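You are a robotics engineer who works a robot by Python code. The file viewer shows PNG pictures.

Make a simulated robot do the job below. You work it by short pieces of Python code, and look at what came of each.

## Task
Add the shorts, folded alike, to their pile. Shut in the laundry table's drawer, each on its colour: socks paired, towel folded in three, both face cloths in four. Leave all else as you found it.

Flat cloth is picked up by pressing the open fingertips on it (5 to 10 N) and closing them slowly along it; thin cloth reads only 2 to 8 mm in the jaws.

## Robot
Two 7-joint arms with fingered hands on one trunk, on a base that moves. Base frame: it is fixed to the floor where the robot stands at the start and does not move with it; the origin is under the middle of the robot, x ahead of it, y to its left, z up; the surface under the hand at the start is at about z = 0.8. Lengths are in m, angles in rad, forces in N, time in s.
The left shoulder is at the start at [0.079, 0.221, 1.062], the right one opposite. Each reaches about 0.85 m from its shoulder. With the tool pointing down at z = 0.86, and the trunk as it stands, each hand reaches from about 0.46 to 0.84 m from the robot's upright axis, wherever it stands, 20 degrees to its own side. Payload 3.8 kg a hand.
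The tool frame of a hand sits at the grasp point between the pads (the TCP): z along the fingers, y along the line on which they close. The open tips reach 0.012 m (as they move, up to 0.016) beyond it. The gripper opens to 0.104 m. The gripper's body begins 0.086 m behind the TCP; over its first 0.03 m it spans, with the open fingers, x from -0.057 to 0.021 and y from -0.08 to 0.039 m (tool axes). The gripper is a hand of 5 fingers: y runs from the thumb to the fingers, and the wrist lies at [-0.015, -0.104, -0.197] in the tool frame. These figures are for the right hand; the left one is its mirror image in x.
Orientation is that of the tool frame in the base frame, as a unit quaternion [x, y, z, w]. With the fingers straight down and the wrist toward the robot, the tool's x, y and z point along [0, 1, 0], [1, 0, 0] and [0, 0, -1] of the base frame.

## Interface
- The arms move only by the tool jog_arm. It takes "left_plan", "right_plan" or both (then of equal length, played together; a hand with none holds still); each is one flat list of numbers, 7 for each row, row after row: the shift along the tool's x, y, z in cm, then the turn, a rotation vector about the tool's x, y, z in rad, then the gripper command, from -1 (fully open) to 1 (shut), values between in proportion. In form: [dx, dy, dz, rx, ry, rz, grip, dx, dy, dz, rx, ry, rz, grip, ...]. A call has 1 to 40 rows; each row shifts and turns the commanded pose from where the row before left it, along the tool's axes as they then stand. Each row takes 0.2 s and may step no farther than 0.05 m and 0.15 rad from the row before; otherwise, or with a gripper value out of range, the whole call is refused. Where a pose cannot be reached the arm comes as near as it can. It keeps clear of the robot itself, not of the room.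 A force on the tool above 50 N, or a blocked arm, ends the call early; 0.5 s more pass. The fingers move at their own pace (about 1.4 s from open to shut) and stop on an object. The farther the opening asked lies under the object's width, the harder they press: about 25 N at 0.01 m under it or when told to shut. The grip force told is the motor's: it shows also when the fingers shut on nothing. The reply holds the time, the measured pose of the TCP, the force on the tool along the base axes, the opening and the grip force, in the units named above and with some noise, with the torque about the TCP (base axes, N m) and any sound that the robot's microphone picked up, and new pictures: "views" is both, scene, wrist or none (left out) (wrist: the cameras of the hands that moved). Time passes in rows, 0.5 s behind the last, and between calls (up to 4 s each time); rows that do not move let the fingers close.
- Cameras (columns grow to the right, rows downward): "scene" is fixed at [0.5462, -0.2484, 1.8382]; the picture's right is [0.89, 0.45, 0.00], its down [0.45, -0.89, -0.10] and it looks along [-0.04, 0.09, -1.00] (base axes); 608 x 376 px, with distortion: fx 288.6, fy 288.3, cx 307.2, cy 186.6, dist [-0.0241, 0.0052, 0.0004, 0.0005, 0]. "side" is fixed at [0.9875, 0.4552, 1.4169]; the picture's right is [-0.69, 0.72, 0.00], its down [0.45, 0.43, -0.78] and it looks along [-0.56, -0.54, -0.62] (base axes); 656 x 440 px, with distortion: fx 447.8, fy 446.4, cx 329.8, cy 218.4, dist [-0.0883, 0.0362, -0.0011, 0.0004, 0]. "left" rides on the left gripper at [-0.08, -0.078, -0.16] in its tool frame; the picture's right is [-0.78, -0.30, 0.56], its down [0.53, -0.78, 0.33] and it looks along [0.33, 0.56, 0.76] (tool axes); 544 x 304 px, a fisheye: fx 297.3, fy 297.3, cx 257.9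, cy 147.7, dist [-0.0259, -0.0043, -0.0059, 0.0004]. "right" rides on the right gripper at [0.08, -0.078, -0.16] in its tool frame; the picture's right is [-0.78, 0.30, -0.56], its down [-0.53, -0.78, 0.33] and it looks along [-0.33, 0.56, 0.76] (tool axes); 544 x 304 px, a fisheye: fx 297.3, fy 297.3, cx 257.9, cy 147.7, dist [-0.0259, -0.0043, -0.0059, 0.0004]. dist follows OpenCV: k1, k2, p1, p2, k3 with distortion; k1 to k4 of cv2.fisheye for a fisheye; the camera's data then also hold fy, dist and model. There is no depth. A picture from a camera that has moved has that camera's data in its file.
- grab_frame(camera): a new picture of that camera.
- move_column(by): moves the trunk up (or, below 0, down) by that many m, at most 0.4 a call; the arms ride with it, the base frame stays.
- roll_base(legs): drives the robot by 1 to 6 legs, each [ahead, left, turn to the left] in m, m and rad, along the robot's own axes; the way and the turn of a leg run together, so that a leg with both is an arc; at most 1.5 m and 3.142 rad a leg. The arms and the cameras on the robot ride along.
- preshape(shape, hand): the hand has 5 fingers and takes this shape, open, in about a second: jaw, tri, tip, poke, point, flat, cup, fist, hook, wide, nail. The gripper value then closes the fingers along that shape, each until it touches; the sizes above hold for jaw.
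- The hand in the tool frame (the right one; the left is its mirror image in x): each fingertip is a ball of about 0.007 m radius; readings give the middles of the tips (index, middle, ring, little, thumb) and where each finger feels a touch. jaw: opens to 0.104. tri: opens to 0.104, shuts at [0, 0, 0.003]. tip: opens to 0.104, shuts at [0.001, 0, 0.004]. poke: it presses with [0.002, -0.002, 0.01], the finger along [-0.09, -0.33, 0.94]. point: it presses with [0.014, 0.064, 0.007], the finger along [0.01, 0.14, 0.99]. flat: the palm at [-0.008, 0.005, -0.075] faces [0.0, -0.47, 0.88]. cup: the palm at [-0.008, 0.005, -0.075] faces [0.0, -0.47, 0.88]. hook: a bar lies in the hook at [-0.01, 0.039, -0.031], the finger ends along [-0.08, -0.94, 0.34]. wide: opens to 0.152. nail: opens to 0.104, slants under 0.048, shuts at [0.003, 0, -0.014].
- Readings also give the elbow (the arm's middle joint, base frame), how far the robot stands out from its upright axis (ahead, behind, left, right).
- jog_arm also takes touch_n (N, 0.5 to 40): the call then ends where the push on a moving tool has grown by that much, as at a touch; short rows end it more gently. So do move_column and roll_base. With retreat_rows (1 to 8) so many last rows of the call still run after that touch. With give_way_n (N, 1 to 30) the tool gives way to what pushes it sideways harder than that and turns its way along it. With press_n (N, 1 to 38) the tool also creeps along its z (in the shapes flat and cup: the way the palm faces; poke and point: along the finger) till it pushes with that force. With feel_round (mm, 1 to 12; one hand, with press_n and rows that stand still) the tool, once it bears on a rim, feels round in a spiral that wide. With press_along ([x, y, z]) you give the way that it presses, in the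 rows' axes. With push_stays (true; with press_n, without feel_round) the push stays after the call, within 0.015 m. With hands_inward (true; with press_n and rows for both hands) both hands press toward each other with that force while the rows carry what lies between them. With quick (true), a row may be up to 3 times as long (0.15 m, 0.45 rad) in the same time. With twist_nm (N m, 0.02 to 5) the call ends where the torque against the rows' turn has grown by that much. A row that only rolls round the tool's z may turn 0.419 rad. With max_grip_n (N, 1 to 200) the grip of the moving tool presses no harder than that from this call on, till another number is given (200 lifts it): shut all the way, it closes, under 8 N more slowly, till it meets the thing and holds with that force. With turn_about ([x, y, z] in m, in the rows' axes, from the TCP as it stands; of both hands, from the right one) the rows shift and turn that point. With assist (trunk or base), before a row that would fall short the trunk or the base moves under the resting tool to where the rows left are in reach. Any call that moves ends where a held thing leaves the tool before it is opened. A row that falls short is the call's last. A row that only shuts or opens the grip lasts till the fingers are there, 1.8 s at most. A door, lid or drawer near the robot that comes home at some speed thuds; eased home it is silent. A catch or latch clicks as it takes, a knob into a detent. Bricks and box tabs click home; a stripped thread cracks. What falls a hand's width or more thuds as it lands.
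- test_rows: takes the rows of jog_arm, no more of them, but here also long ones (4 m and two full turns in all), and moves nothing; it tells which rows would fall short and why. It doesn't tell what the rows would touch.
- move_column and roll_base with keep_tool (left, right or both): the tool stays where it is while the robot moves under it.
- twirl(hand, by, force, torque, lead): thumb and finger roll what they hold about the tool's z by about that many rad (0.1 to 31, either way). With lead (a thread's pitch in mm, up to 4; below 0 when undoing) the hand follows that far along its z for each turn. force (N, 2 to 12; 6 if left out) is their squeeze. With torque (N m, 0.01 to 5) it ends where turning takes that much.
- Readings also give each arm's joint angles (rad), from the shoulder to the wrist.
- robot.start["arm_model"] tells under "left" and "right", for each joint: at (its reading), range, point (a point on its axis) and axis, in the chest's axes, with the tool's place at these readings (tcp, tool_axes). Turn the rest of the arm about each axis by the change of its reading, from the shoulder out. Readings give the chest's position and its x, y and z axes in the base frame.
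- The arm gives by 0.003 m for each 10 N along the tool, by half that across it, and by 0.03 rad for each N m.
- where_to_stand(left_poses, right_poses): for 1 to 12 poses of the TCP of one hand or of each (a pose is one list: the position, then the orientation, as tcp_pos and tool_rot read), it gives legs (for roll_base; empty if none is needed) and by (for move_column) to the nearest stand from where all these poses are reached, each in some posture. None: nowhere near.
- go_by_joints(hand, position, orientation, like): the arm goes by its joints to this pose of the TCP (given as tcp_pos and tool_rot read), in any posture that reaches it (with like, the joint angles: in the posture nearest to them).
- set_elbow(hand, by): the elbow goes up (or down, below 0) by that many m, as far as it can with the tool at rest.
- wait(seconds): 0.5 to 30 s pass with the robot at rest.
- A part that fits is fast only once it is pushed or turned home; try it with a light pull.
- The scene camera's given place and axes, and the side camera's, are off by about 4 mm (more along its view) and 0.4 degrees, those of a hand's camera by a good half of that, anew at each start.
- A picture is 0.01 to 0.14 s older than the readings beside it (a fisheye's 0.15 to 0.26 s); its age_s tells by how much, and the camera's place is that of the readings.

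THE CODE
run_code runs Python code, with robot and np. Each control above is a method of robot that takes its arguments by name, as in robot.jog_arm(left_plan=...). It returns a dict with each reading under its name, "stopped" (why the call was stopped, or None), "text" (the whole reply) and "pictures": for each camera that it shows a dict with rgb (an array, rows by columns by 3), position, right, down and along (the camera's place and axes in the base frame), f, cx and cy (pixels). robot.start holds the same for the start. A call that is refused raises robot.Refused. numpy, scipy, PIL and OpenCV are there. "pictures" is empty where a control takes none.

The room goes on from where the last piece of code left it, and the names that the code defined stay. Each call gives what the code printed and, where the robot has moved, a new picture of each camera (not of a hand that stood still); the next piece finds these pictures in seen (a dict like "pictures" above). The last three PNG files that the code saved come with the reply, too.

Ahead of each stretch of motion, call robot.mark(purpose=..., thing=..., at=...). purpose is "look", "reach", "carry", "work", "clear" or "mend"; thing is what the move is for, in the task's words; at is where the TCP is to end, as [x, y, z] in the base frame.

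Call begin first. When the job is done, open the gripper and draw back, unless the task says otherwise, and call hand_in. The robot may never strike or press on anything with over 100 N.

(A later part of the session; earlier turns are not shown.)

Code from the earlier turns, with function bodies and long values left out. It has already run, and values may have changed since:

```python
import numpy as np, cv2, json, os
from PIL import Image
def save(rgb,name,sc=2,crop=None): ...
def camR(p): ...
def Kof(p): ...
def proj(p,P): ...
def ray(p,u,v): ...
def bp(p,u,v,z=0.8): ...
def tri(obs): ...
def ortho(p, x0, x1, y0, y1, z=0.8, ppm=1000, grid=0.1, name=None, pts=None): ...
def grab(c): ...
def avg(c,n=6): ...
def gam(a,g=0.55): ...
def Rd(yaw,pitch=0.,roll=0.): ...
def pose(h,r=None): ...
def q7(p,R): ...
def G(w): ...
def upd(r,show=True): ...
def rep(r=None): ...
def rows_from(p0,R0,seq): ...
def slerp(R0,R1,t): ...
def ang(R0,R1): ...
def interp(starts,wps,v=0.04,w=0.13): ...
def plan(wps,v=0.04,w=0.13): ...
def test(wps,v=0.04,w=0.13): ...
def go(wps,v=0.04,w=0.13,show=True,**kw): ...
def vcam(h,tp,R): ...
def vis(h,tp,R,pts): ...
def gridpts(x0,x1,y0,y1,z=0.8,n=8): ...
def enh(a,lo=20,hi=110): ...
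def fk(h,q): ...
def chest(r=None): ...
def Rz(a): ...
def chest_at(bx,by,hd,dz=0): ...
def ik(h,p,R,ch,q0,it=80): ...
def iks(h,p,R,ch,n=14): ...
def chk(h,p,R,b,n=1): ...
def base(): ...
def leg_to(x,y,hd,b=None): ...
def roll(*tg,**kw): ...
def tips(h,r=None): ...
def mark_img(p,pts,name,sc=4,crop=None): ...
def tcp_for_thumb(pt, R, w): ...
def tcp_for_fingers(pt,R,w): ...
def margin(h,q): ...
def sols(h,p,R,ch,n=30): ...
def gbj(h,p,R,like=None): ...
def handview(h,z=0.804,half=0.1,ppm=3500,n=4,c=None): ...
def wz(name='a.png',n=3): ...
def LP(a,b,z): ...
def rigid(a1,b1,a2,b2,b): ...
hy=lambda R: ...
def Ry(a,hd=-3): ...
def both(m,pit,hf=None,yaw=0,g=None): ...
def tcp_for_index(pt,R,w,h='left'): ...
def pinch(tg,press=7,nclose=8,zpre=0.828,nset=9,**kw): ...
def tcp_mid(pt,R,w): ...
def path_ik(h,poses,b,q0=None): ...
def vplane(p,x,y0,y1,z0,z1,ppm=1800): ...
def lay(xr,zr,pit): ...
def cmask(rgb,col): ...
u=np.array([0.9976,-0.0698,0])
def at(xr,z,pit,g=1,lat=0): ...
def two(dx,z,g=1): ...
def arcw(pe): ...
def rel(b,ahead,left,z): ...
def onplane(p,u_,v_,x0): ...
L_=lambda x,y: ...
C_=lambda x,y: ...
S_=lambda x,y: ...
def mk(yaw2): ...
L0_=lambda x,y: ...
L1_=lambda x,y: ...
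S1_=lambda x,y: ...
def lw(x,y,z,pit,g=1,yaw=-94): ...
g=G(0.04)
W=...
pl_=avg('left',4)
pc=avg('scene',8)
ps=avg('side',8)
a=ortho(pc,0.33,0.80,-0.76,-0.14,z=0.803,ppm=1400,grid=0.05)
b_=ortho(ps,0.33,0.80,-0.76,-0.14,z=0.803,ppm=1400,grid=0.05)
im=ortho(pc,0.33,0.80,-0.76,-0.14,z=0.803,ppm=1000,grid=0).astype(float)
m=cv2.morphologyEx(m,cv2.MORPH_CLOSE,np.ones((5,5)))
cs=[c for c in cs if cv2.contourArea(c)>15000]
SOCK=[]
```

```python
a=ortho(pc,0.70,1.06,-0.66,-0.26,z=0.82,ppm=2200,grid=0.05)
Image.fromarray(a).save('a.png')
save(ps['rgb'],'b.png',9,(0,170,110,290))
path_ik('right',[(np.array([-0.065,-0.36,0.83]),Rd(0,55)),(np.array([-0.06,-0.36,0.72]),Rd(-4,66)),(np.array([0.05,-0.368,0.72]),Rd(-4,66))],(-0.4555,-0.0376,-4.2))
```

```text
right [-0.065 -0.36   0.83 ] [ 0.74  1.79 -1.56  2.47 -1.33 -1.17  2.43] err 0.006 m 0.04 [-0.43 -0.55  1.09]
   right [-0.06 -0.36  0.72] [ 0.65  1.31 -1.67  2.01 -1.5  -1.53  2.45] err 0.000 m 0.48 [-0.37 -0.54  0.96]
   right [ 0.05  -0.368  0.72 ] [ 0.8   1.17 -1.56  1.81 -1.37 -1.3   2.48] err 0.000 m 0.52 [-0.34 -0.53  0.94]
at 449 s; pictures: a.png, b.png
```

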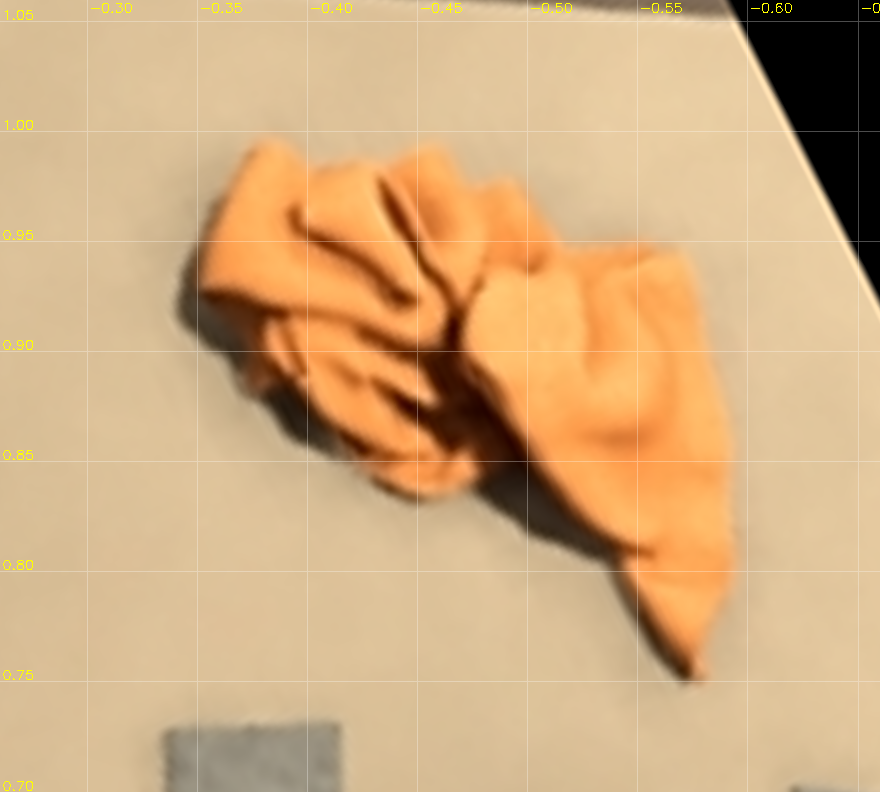

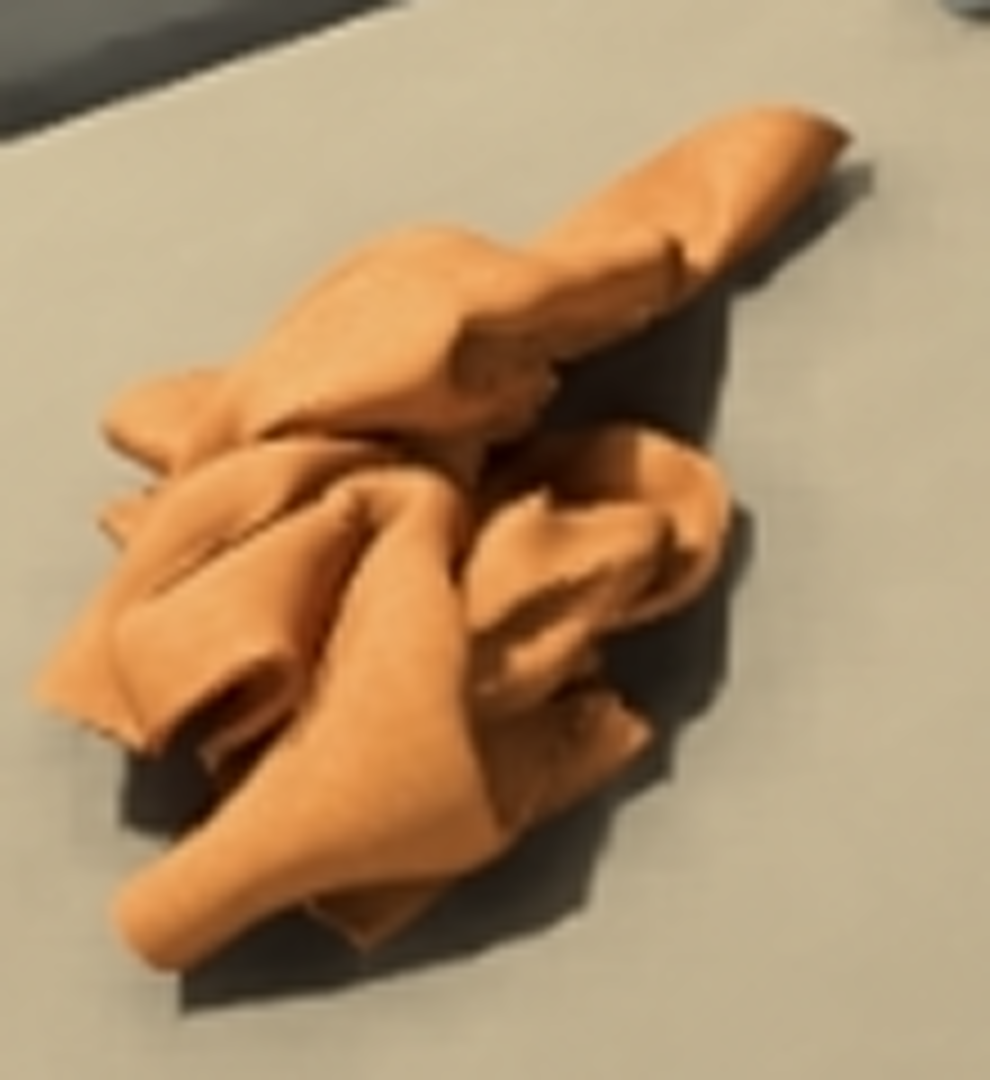

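```python
b=base();RP=Rd(-4,60)
W=[{'right':(np.array([-0.04,-0.36,0.83]),Rd(2,45),G(0.01)),'left':(rel(b,0.54,0.19,0.88),Rd(-70,0),G(0.04)),'n':3},
   {'right':(np.array([-0.052,-0.36,0.765]),Rd(-2,54),G(0.004)),'left':(rel(b,0.53,0.2,0.92),Rd(-50,3),G(0.04)),'n':3},
   {'right':(np.array([-0.046,-0.361,0.725]),RP,G(0.004)),'left':(rel(b,0.53,0.2,0.94),Rd(-35,5),G(0.04)),'n':2}]
P0=np.array([-0.034,-0.362,0.722])
W2=[{'right':(P0+u*0.004,RP,None),'n':2},{'right':(P0+u*0.02,RP,None),'n':1},{'right':(P0+u*0.30,RP,None),'n':11},{'right':(P0+u*0.335,RP,None),'n':3}]
test(W+[{**w_,'left':(None,)} for w_ in W2])
robot.mark(purpose='reach',thing='drawer front',at=list(map(float,P0)))
r=go(W)
```

```text
every row is in reach
left fingertips at the last pose, as now bent (base frame): [[0.107, 0.104, 0.94], [0.117, 0.118, 0.94], [0.127, 0.131, 0.944], [0.136, 0.143, 0.956], [0.065, 0.14, 0.936]]
right fingertips at the last pose, as now bent (base frame): [[0.316, -0.38, 0.741], [0.315, -0.397, 0.741], [0.31, -0.414, 0.743], [0.301, -0.427, 0.752], [0.289, -0.384, 0.697]]
t 451.5 stopped: None base [-0.4555, -0.0376, -0.073] chest [-0.4154, -0.0386, 1.0746]
  left [0.0868 0.1249 0.9409] yaw -35.2 z [ 0.07 -0.05 -1.  ] F [-0.4, 0.3, 0.3] w 0.041 gf 0.1 elb [-0.2304, 0.4431, 1.0725]
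  right [-0.046  -0.3619  0.7239] yaw -3.8 z [ 0.86 -0.06 -0.5 ] F [-0.9, -0.3, 0.1] w 0.0024 gf 0.1 elb [-0.384, -0.542, 0.9863]
   | left joints allow a turn about the tool's z of: [3.142, -2.967]
   | right joints allow a turn about the tool's z of: [3.491, -4.712]
at 452 s; pictures: scene, right, left, side
```

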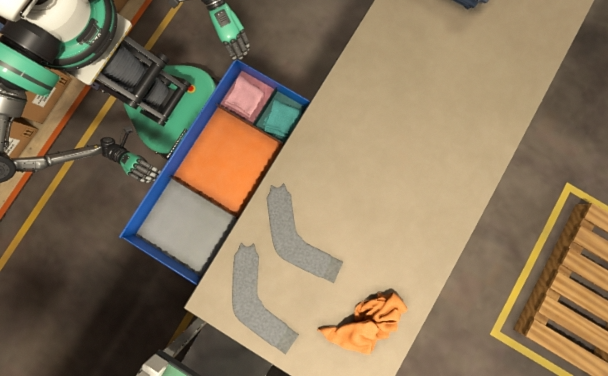

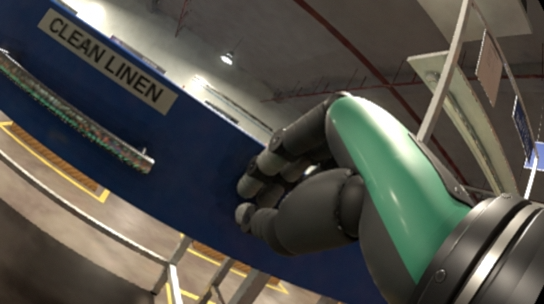

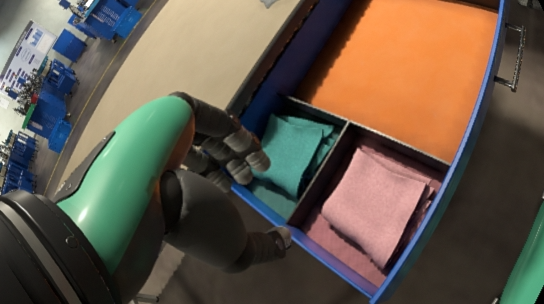

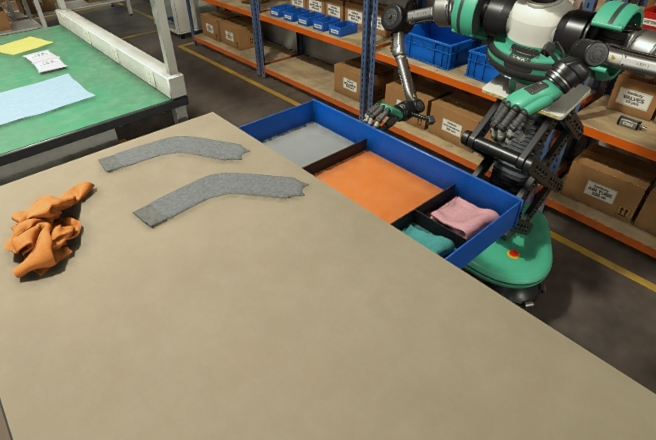

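```python
pl_=avg('left',5);save(gam(pl_['rgb'],0.65),'a.png',5,(230,90,460,304))
robot.mark(purpose='work',thing='drawer: push in',at=list(map(float,P0+u*0.355)))
r=go(W2)
r=go([{'right':(P0+u*0.368,RP,None),'n':7}],touch_n=7)
pc=avg('scene',3);ortho(pc,0.2,0.5,-0.75,0.25,z=0.76,ppm=1200,name='b.png')
```

```text
t 455.4 stopped: None base [-0.4555, -0.0376, -0.073] chest [-0.4153, -0.0385, 1.0742]
  left [0.0877 0.1254 0.9414] yaw -35.2 z [ 0.07 -0.05 -1.  ] F [0.8, 0.3, -0.5] w 0.041 gf 0.0 elb [-0.228, 0.4407, 1.0712]
  right [ 0.3015 -0.3865  0.724 ] yaw -4.1 z [ 0.86 -0.06 -0.5 ] F [-1.2, 0.0, -0.7] w 0.0038 gf 0.0 elb [-0.205, -0.4132, 0.9018]
   | right_touch: [[0.004, 0.0119, 0.0113], [-0.0068, 0.0166, 0.0093], -, -, -]
   | right joints allow a turn about the tool's z of: [4.712, -1.571]
t 457.2 stopped: stopped in row 7 (right hand): the force on the tool changed by as much as was asked; the commanded pose now lies on the row's line, as far along as the tool got base [-0.4555, -0.0376, -0.073] chest [-0.4159, -0.0384, 1.0743]
  left [0.0872 0.1256 0.9419] yaw -35.2 z [ 0.07 -0.05 -1.  ] F [0.1, 0.4, 0.3] w 0.041 gf 0.1 elb [-0.228, 0.4407, 1.0712]
  right [ 0.3192 -0.3859  0.7218] yaw -4.2 z [ 0.86 -0.06 -0.5 ] F [-4.9, 1.4, 0.5] w 0.0026 gf 0.1 elb [-0.1841, -0.3873, 0.9038]
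   | right_touch: [[0.0017, 0.0097, 0.0124], [-0.0062, 0.0156, 0.0086], -, -, -]
   | right joints allow a turn about the tool's z of: [3.142, -0.349]
   | heard: thud
   | stopped in row 7 (right hand): the force on the tool changed by as much as was asked; the commanded pose now lies on the row's line, as far along as the tool got
at 457 s; pictures: scene, right, side, a.png, b.png
```

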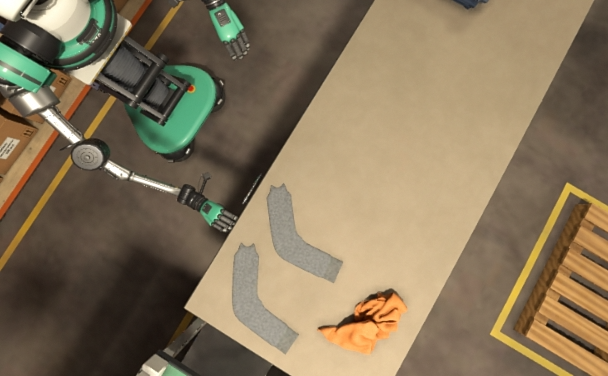

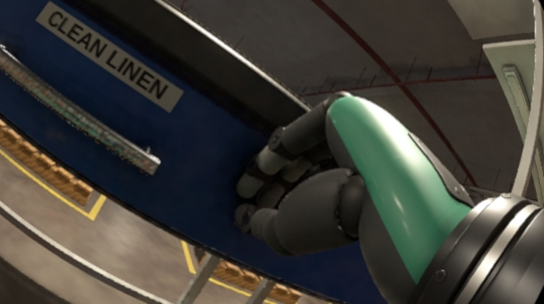

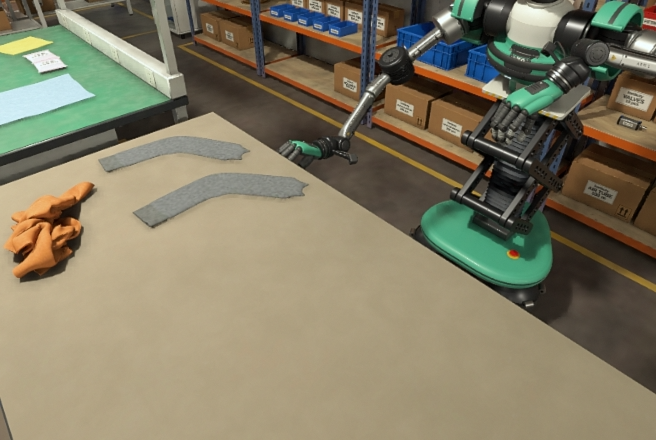

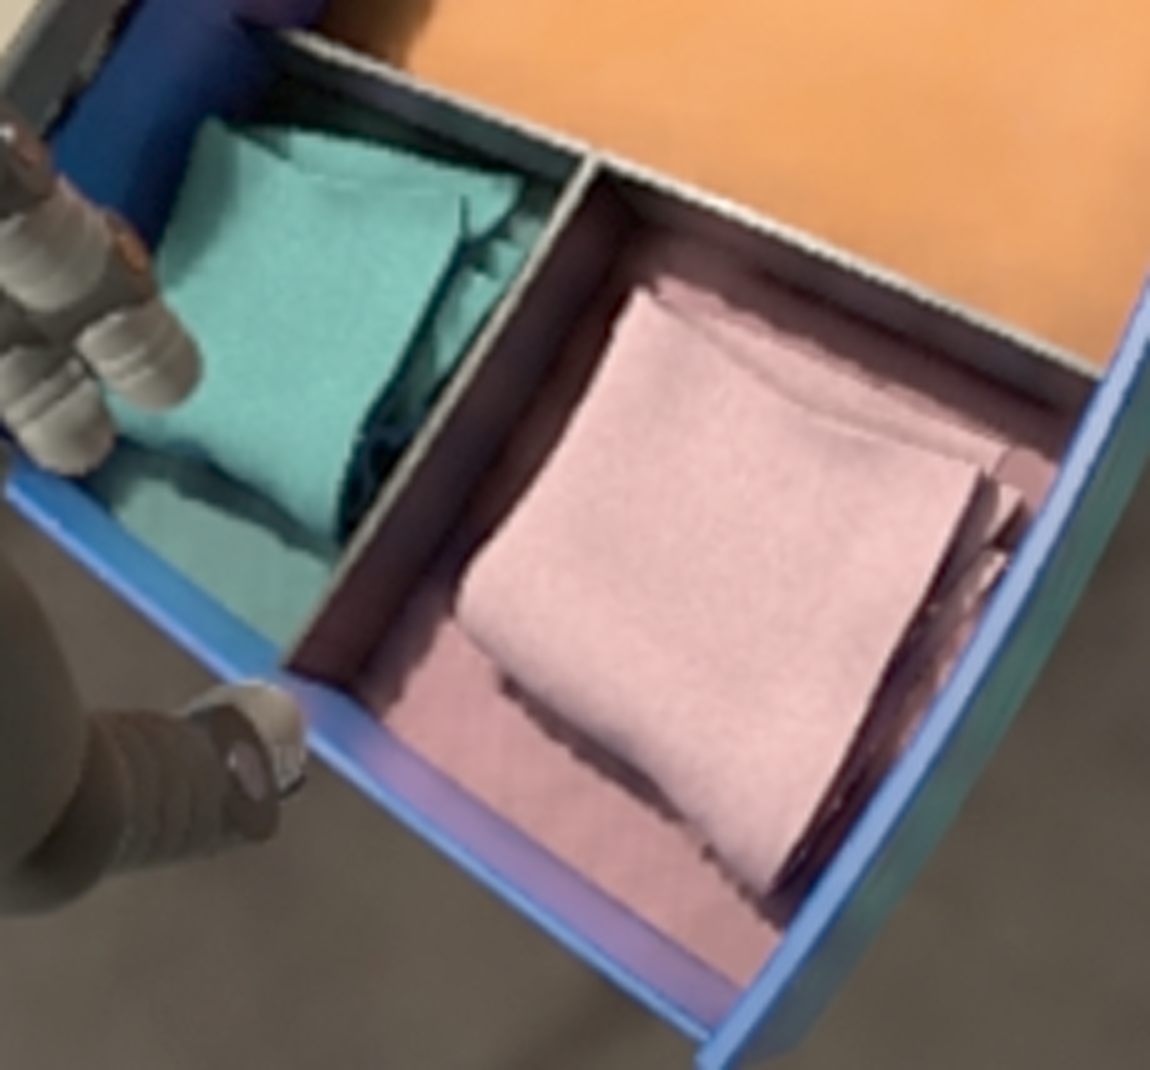

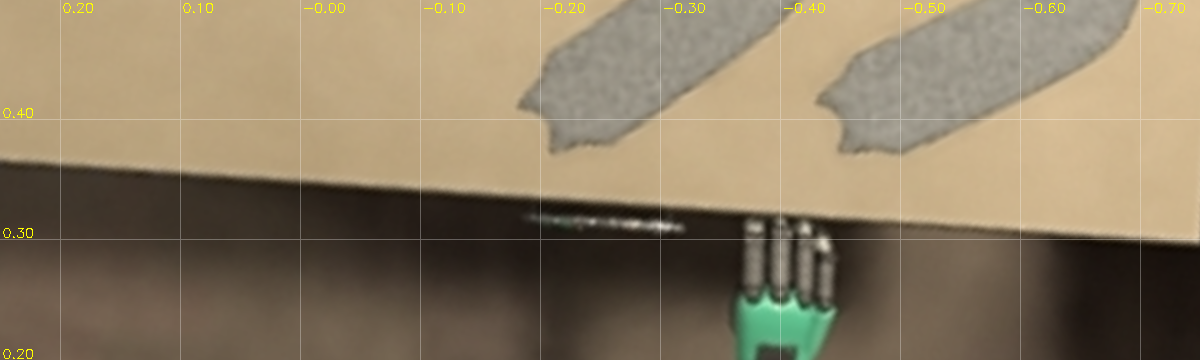

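```python
p,_=pose('right');b=base();hd=np.degrees(b[2])
DRAWER_HOME=p.copy()
robot.mark(purpose='reach',thing='towel, free corner',at=[0.765,-0.578,0.83])
W=[{'right':(p-u*0.04+[0,0,0.01],RP,G(0.02)),'n':2},{'right':(p-u*0.075+[0,0.01,0.11],Rd(0,45),G(0.04)),'n':3},{'right':(rel(b,0.69,-0.2,0.905),Rd(hd+5,8),G(0.045)),'n':5}]
r=go(W)
r=roll((0.045,-0.33,-4.0))
pr_=avg('right',5);pl_=avg('left',4)
save(gam(pr_['rgb'],0.85),'a.png',4,(100,0,400,304));save(pl_['rgb'],'b.png',3)
```

```text
t 459.7 stopped: None base [-0.4555, -0.0376, -0.073] chest [-0.4155, -0.0389, 1.0745]
  left [0.0877 0.1251 0.9413] yaw -35.2 z [ 0.07 -0.05 -1.  ] F [0.3, 0.3, 0.6] w 0.041 gf 0.1 elb [-0.2268, 0.4417, 1.0739]
  right [ 0.2176 -0.2881  0.9054] yaw 0.8 z [ 0.14 -0.   -0.99] F [-0.1, 0.3, 1.1] w 0.0429 gf 0.0 elb [-0.1962, -0.4741, 1.0819]
   | right joints allow a turn about the tool's z of: [1.92, -1.571]
t 464.7 stopped: None base [0.0346, -0.3343, -0.051] chest [0.0769, -0.3333, 1.0735]
  left [ 0.5762 -0.1638  0.9409] yaw -34.5 z [ 0.07 -0.05 -1.  ] F [0.6, 0.7, 0.4] w 0.041 gf 0.0 elb [0.2589, 0.1445, 1.0723]
  right [ 0.7155 -0.5759  0.9065] yaw 1.6 z [ 0.14 -0.   -0.99] F [0.6, 0.4, -0.3] w 0.0429 gf 0.1 elb [0.3041, -0.7665, 1.0834]
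at 465 s; pictures: scene, right, left, side, a.png, b.png
```

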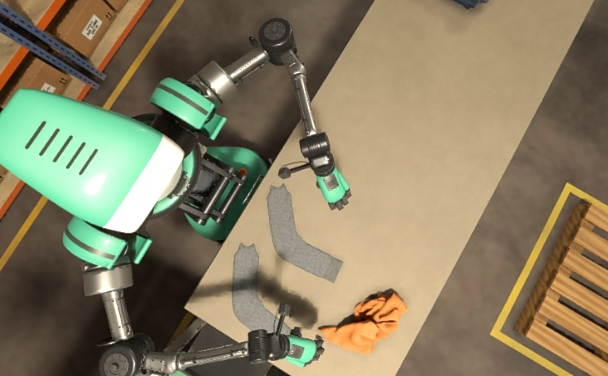

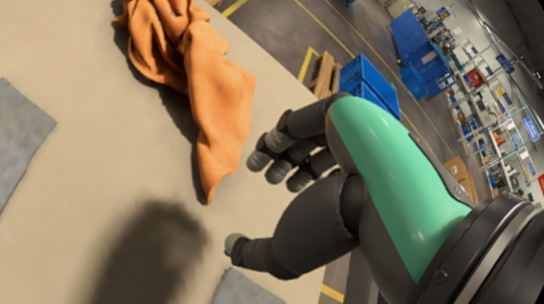

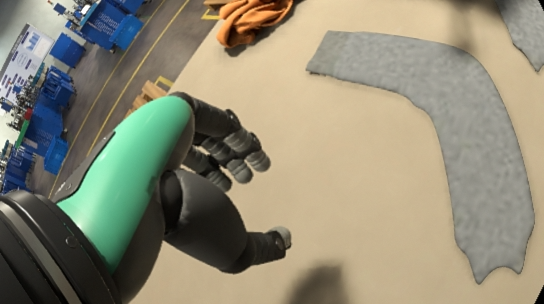

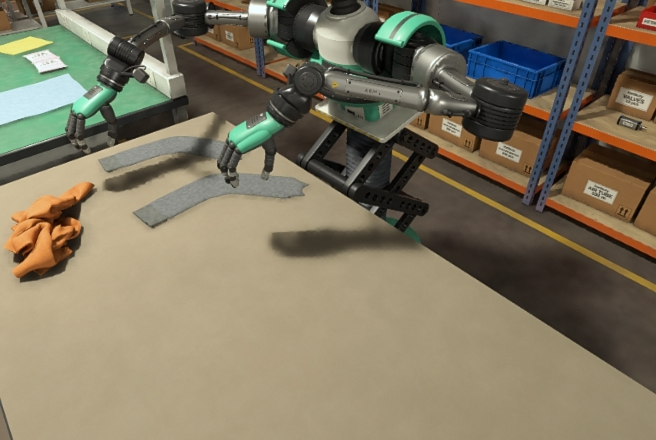

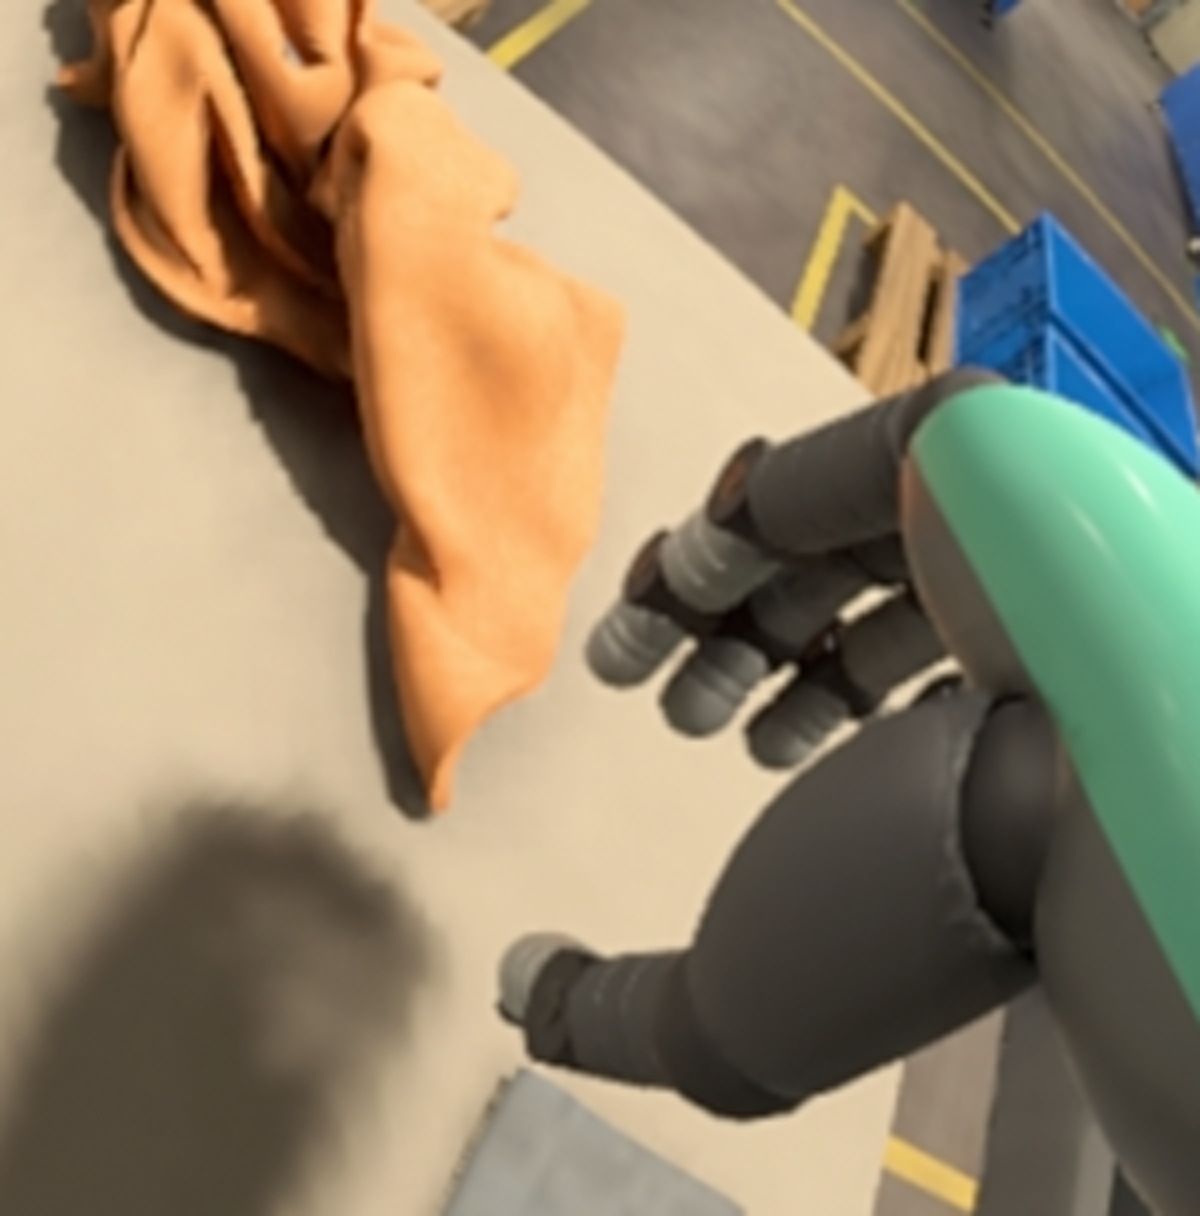

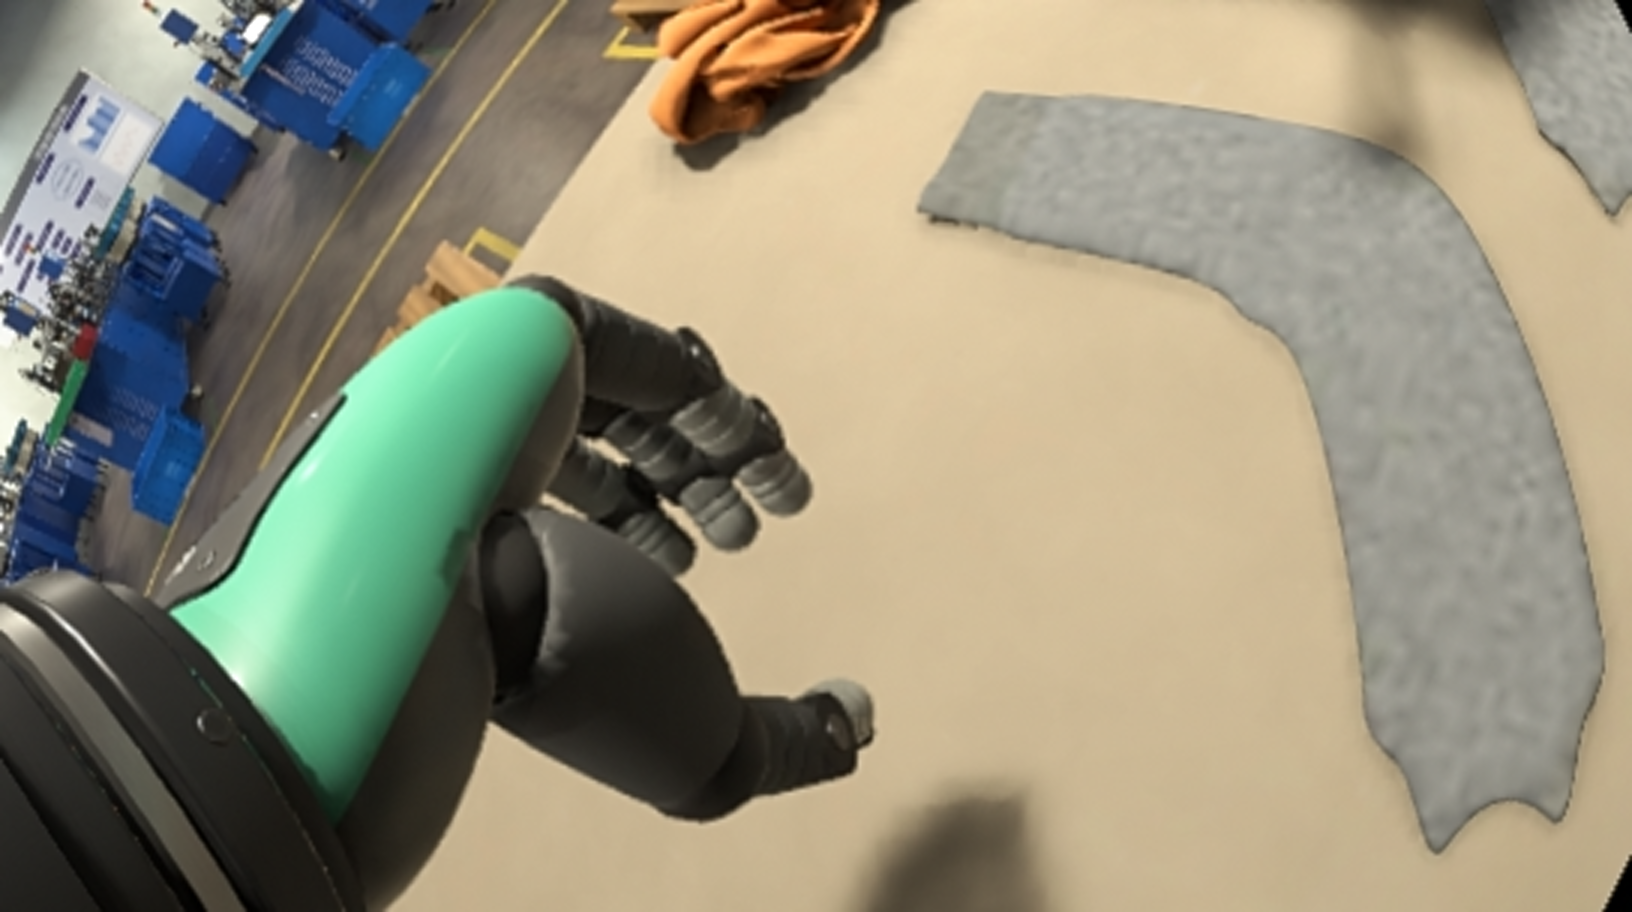

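```python
ps=avg('side',4);pc=avg('scene',4)
R_=lambda x,y:(pr_,100+x/4-.375,y/4-.375);S_=lambda x,y:(ps,x/9-.44,170+y/9-.44)
print(tri([R_(436,812),S_(853,138)]), tri([R_(436,812),(pc,*proj(pc,np.array([[0.752,-0.577,0.82]]))[0])]))
print(tri([R_(540,685),S_(770,103)]),tri([R_(438,590),S_(675,235)]))
Image.fromarray(ortho(pr_,0.70,0.92,-0.68,-0.46,z=0.82,ppm=4000,grid=0.02)).save('a.png')
```

```text
(array([ 0.749 , -0.5778,  0.8138]), array([0.0001, 0.0001])) (array([ 0.7555, -0.5821,  0.8029]), array([0.0004, 0.0004]))
(array([ 0.7707, -0.5756,  0.8408]), array([0.0068, 0.0068])) (array([ 0.8034, -0.5546,  0.82  ]), array([0.0018, 0.0018]))
at 465 s; pictures: a.png
```

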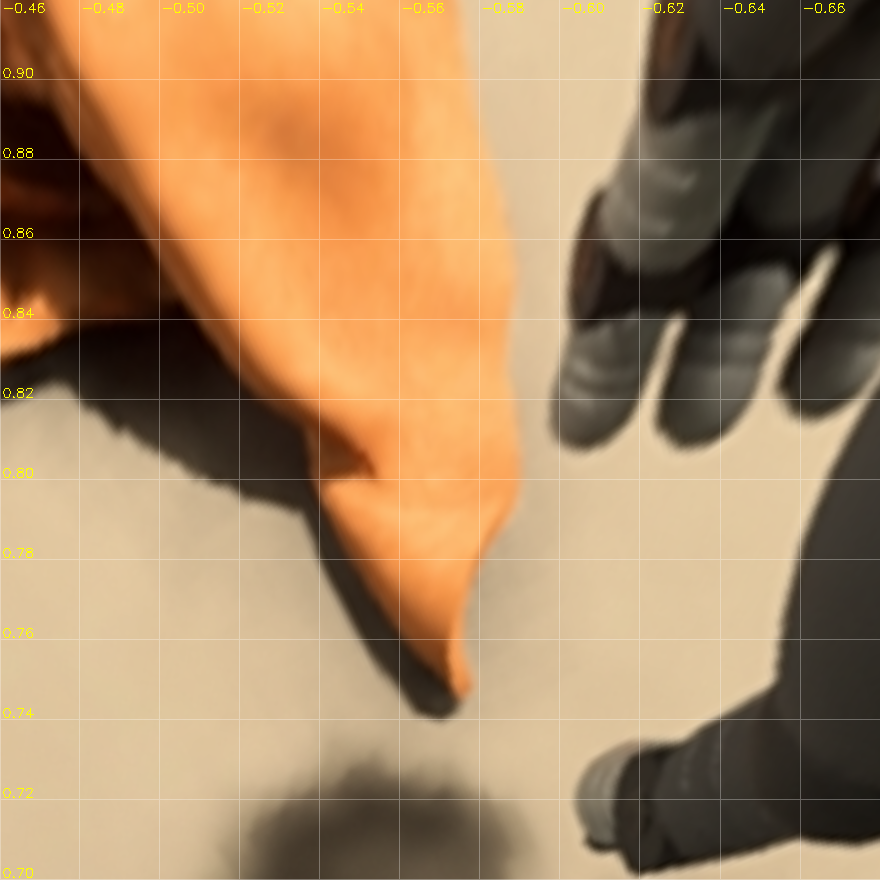

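```python
RR=Rd(16,5);w=0.04
tr=tcp_for_thumb([0.738,-0.5785,0.83],RR,w);print(tr)
r=go([{'right':(np.array([tr[0],tr[1],0.865]),RR,G(w)),'n':3},{'right':(np.array([tr[0],tr[1],0.84]),RR,G(w)),'n':1}])
print(tips('right'))
r=pinch({'right':(tr[:2],RR,0.005)},press=7,nclose=7,zpre=0.821,nset=6,max_grip_n=20)
wz('a.png')
```

```text
[ 0.7643 -0.5709  0.8324]
t 466.1 stopped: None base [0.0345, -0.3343, -0.051] chest [0.0769, -0.3336, 1.0735]
  left [ 0.5763 -0.1641  0.9409] yaw -34.5 z [ 0.07 -0.05 -1.  ] F [-0.3, -0.5, -0.8] w 0.041 gf 0.1 elb [0.2589, 0.1445, 1.0723]
  right [ 0.7634 -0.5711  0.8386] yaw 15.9 z [ 0.08  0.02 -1.  ] F [0.2, 0.3, 0.1] w 0.0393 gf 0.1 elb [0.3402, -0.7272, 1.0474]
   | right joints allow a turn about the tool's z of: [1.571, -0.698]
[[ 0.7879 -0.558   0.8371]
 [ 0.7937 -0.5742  0.8372]
 [ 0.7967 -0.5907  0.8402]
 [ 0.8028 -0.6035  0.8532]
 [ 0.7367 -0.5786  0.8328]]
pressed {'right': (array([ 0.7658, -0.5702,  0.8151]), [-0.5, -0.8, 5.7], [-0.01, 0.06, 0.02])} None
t 471.5 stopped: None base [0.0346, -0.3342, -0.051] chest [0.0758, -0.3346, 1.0743]
  left [ 0.5766 -0.1655  0.9412] yaw -34.5 z [ 0.07 -0.05 -1.  ] F [0.5, 0.6, -0.5] w 0.041 gf 0.1 elb [0.2589, 0.1445, 1.0723]
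  right [ 0.7718 -0.5702  0.8159] yaw 15.9 z [ 0.09  0.02 -1.  ] F [0.2, -0.6, 7.4] w 0.0118 gf 20.1 elb [0.3442, -0.7182, 1.0356]
   | right joints allow a turn about the tool's z of: [1.571, -0.698]
at 472 s; pictures: scene, right, side, a.png
```

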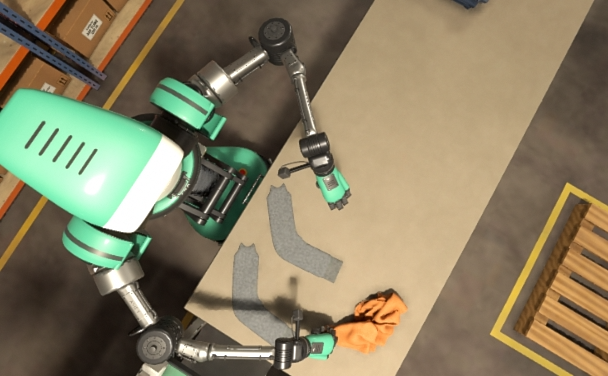

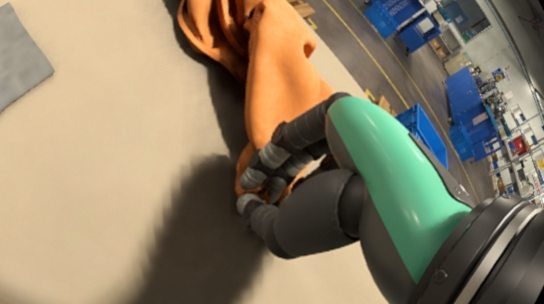

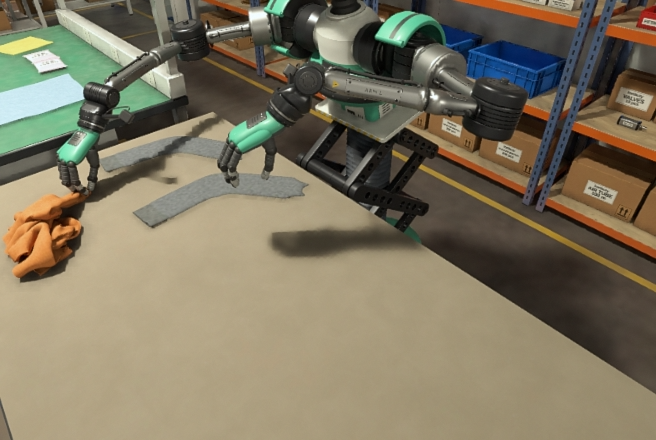

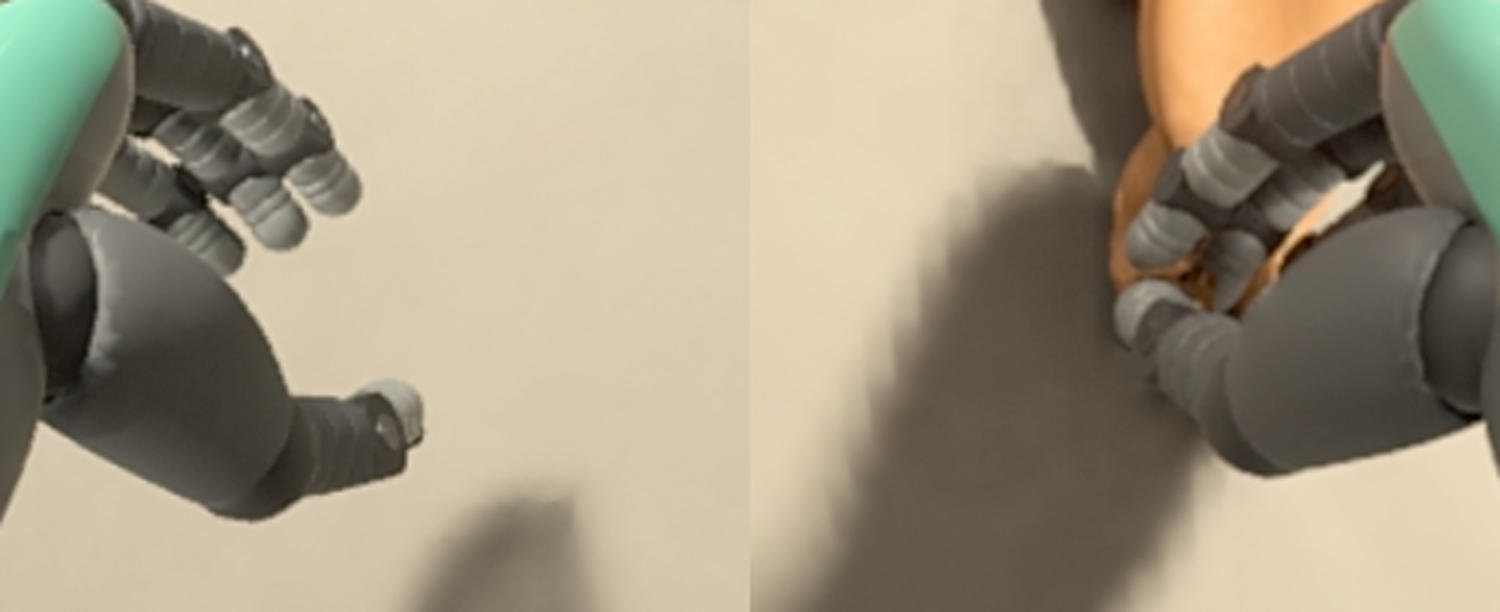

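```python
p,_=pose('right')
robot.mark(purpose='carry',thing='towel: lift by its corner to let it unfold',at=[0.82,-0.5,1.3])
r=go([{'right':(p+[0.002,0,0.015],RR,1),'n':2},{'right':(p+[0.02,0.012,0.085],Rd(16,10),1),'n':3}])
wz('a.png');save(avg('side',3)['rgb'],'b.png',5,(0,100,160,290))
```

```text
t 473.1 stopped: None base [0.0345, -0.3342, -0.051] chest [0.0767, -0.3333, 1.0747]
  left [ 0.577  -0.1639  0.9415] yaw -34.5 z [ 0.07 -0.05 -1.  ] F [0.2, 0.4, -0.1] w 0.041 gf 0.2 elb [0.2589, 0.1445, 1.0723]
  right [ 0.791  -0.5564  0.8967] yaw 16.0 z [ 0.16  0.05 -0.99] F [0.5, -0.2, 0.8] w 0.0076 gf 20.6 elb [0.352, -0.7112, 1.058]
   | right joints allow a turn about the tool's z of: [1.571, -0.698]
at 473 s; pictures: scene, right, side, a.png, b.png
```

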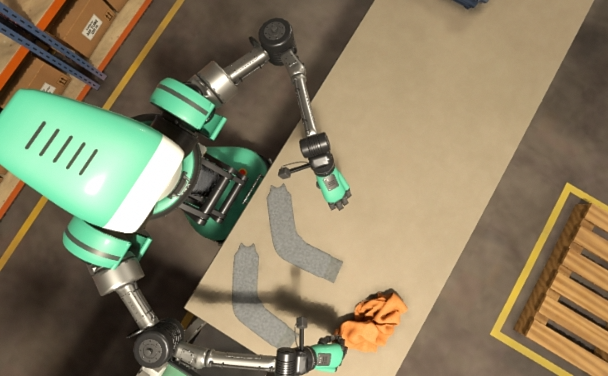

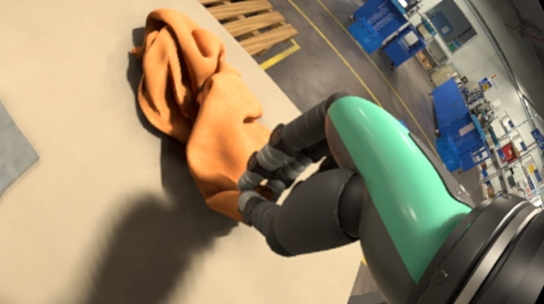

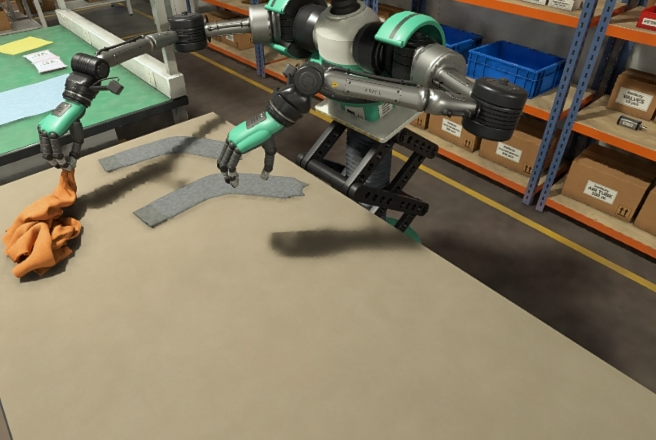

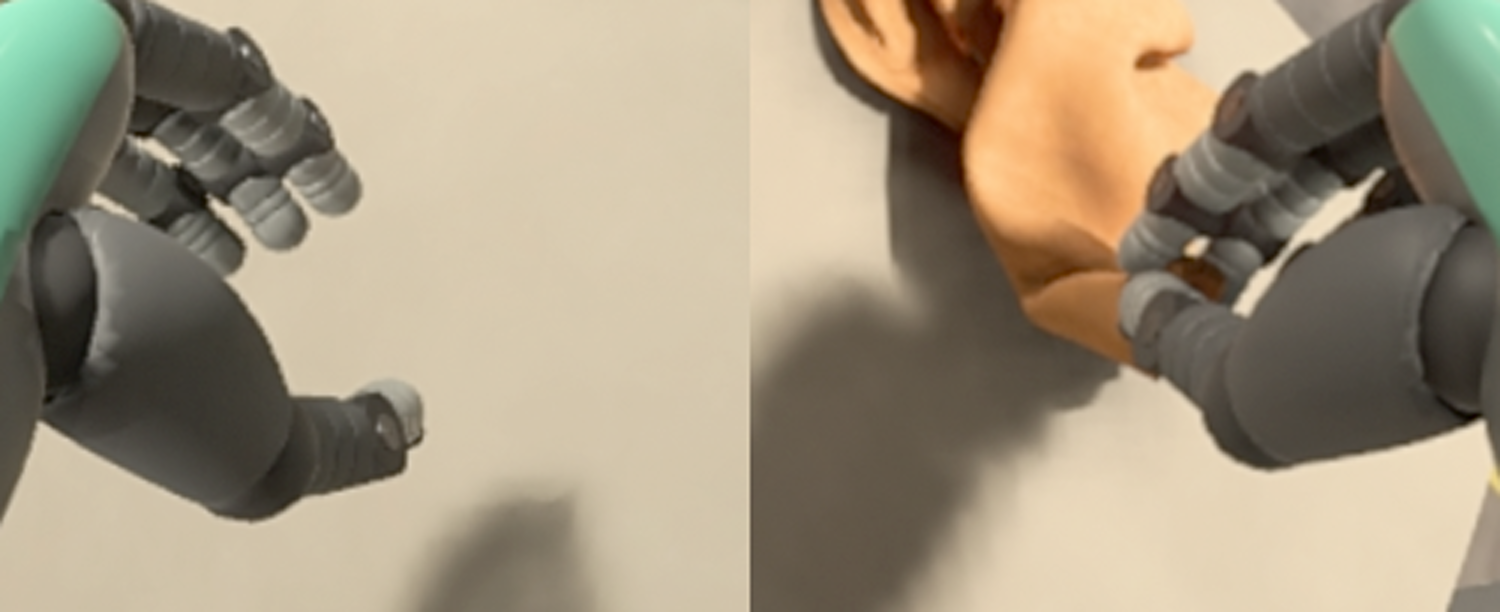

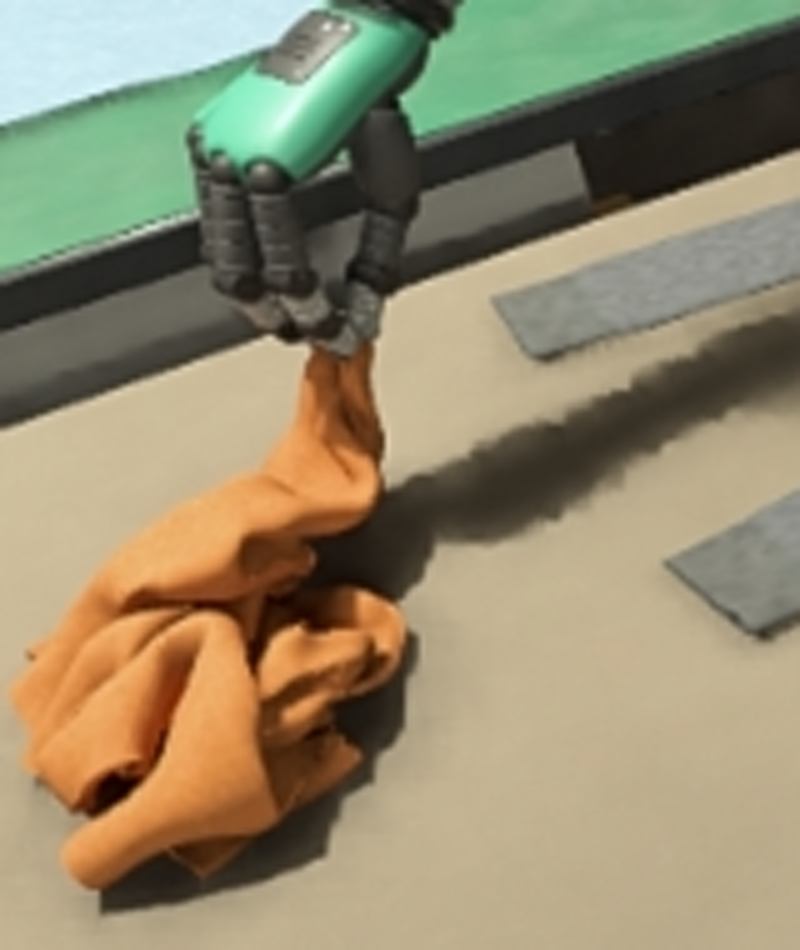

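```python
W=[{'right':(np.array([0.83,-0.51,1.02]),Rd(14,25),1),'n':4},{'right':(np.array([0.835,-0.46,1.17]),Rd(12,42),1),'n':5},{'right':(np.array([0.81,-0.41,1.31]),Rd(10,58),1),'n':5}]
test(W+[{'right':(np.array([0.76,-0.38,1.43]),Rd(10,70),1),'n':4}])
r=go(W)
save(avg('side',2)['rgb'],'b.png',3.5,(0,0,260,300));save(avg('scene',2)['rgb'],'a.png',4,(280,220,480,376))
```

```text
every row is in reach
right fingertips at the last pose, as now bent (base frame): [[0.765, -0.371, 1.436], [0.767, -0.389, 1.435], [0.766, -0.407, 1.432], [0.759, -0.422, 1.439], [0.758, -0.378, 1.425]]
t 476.4 stopped: None base [0.0346, -0.3342, -0.051] chest [0.0771, -0.3353, 1.0751]
  left [ 0.5771 -0.1639  0.9414] yaw -34.5 z [ 0.07 -0.05 -1.  ] F [-1.0, 0.0, 0.0] w 0.041 gf 0.1 elb [0.2589, 0.1445, 1.0723]
  right [ 0.8086 -0.4103  1.3078] yaw 10.8 z [ 0.84  0.15 -0.53] F [-0.3, 0.1, -0.4] w 0.0035 gf 20.8 elb [0.3593, -0.6464, 1.1811]
   | right joints allow a turn about the tool's z of: [1.222, -0.349]
at 478 s; pictures: scene, right, side, b.png, a.png
```

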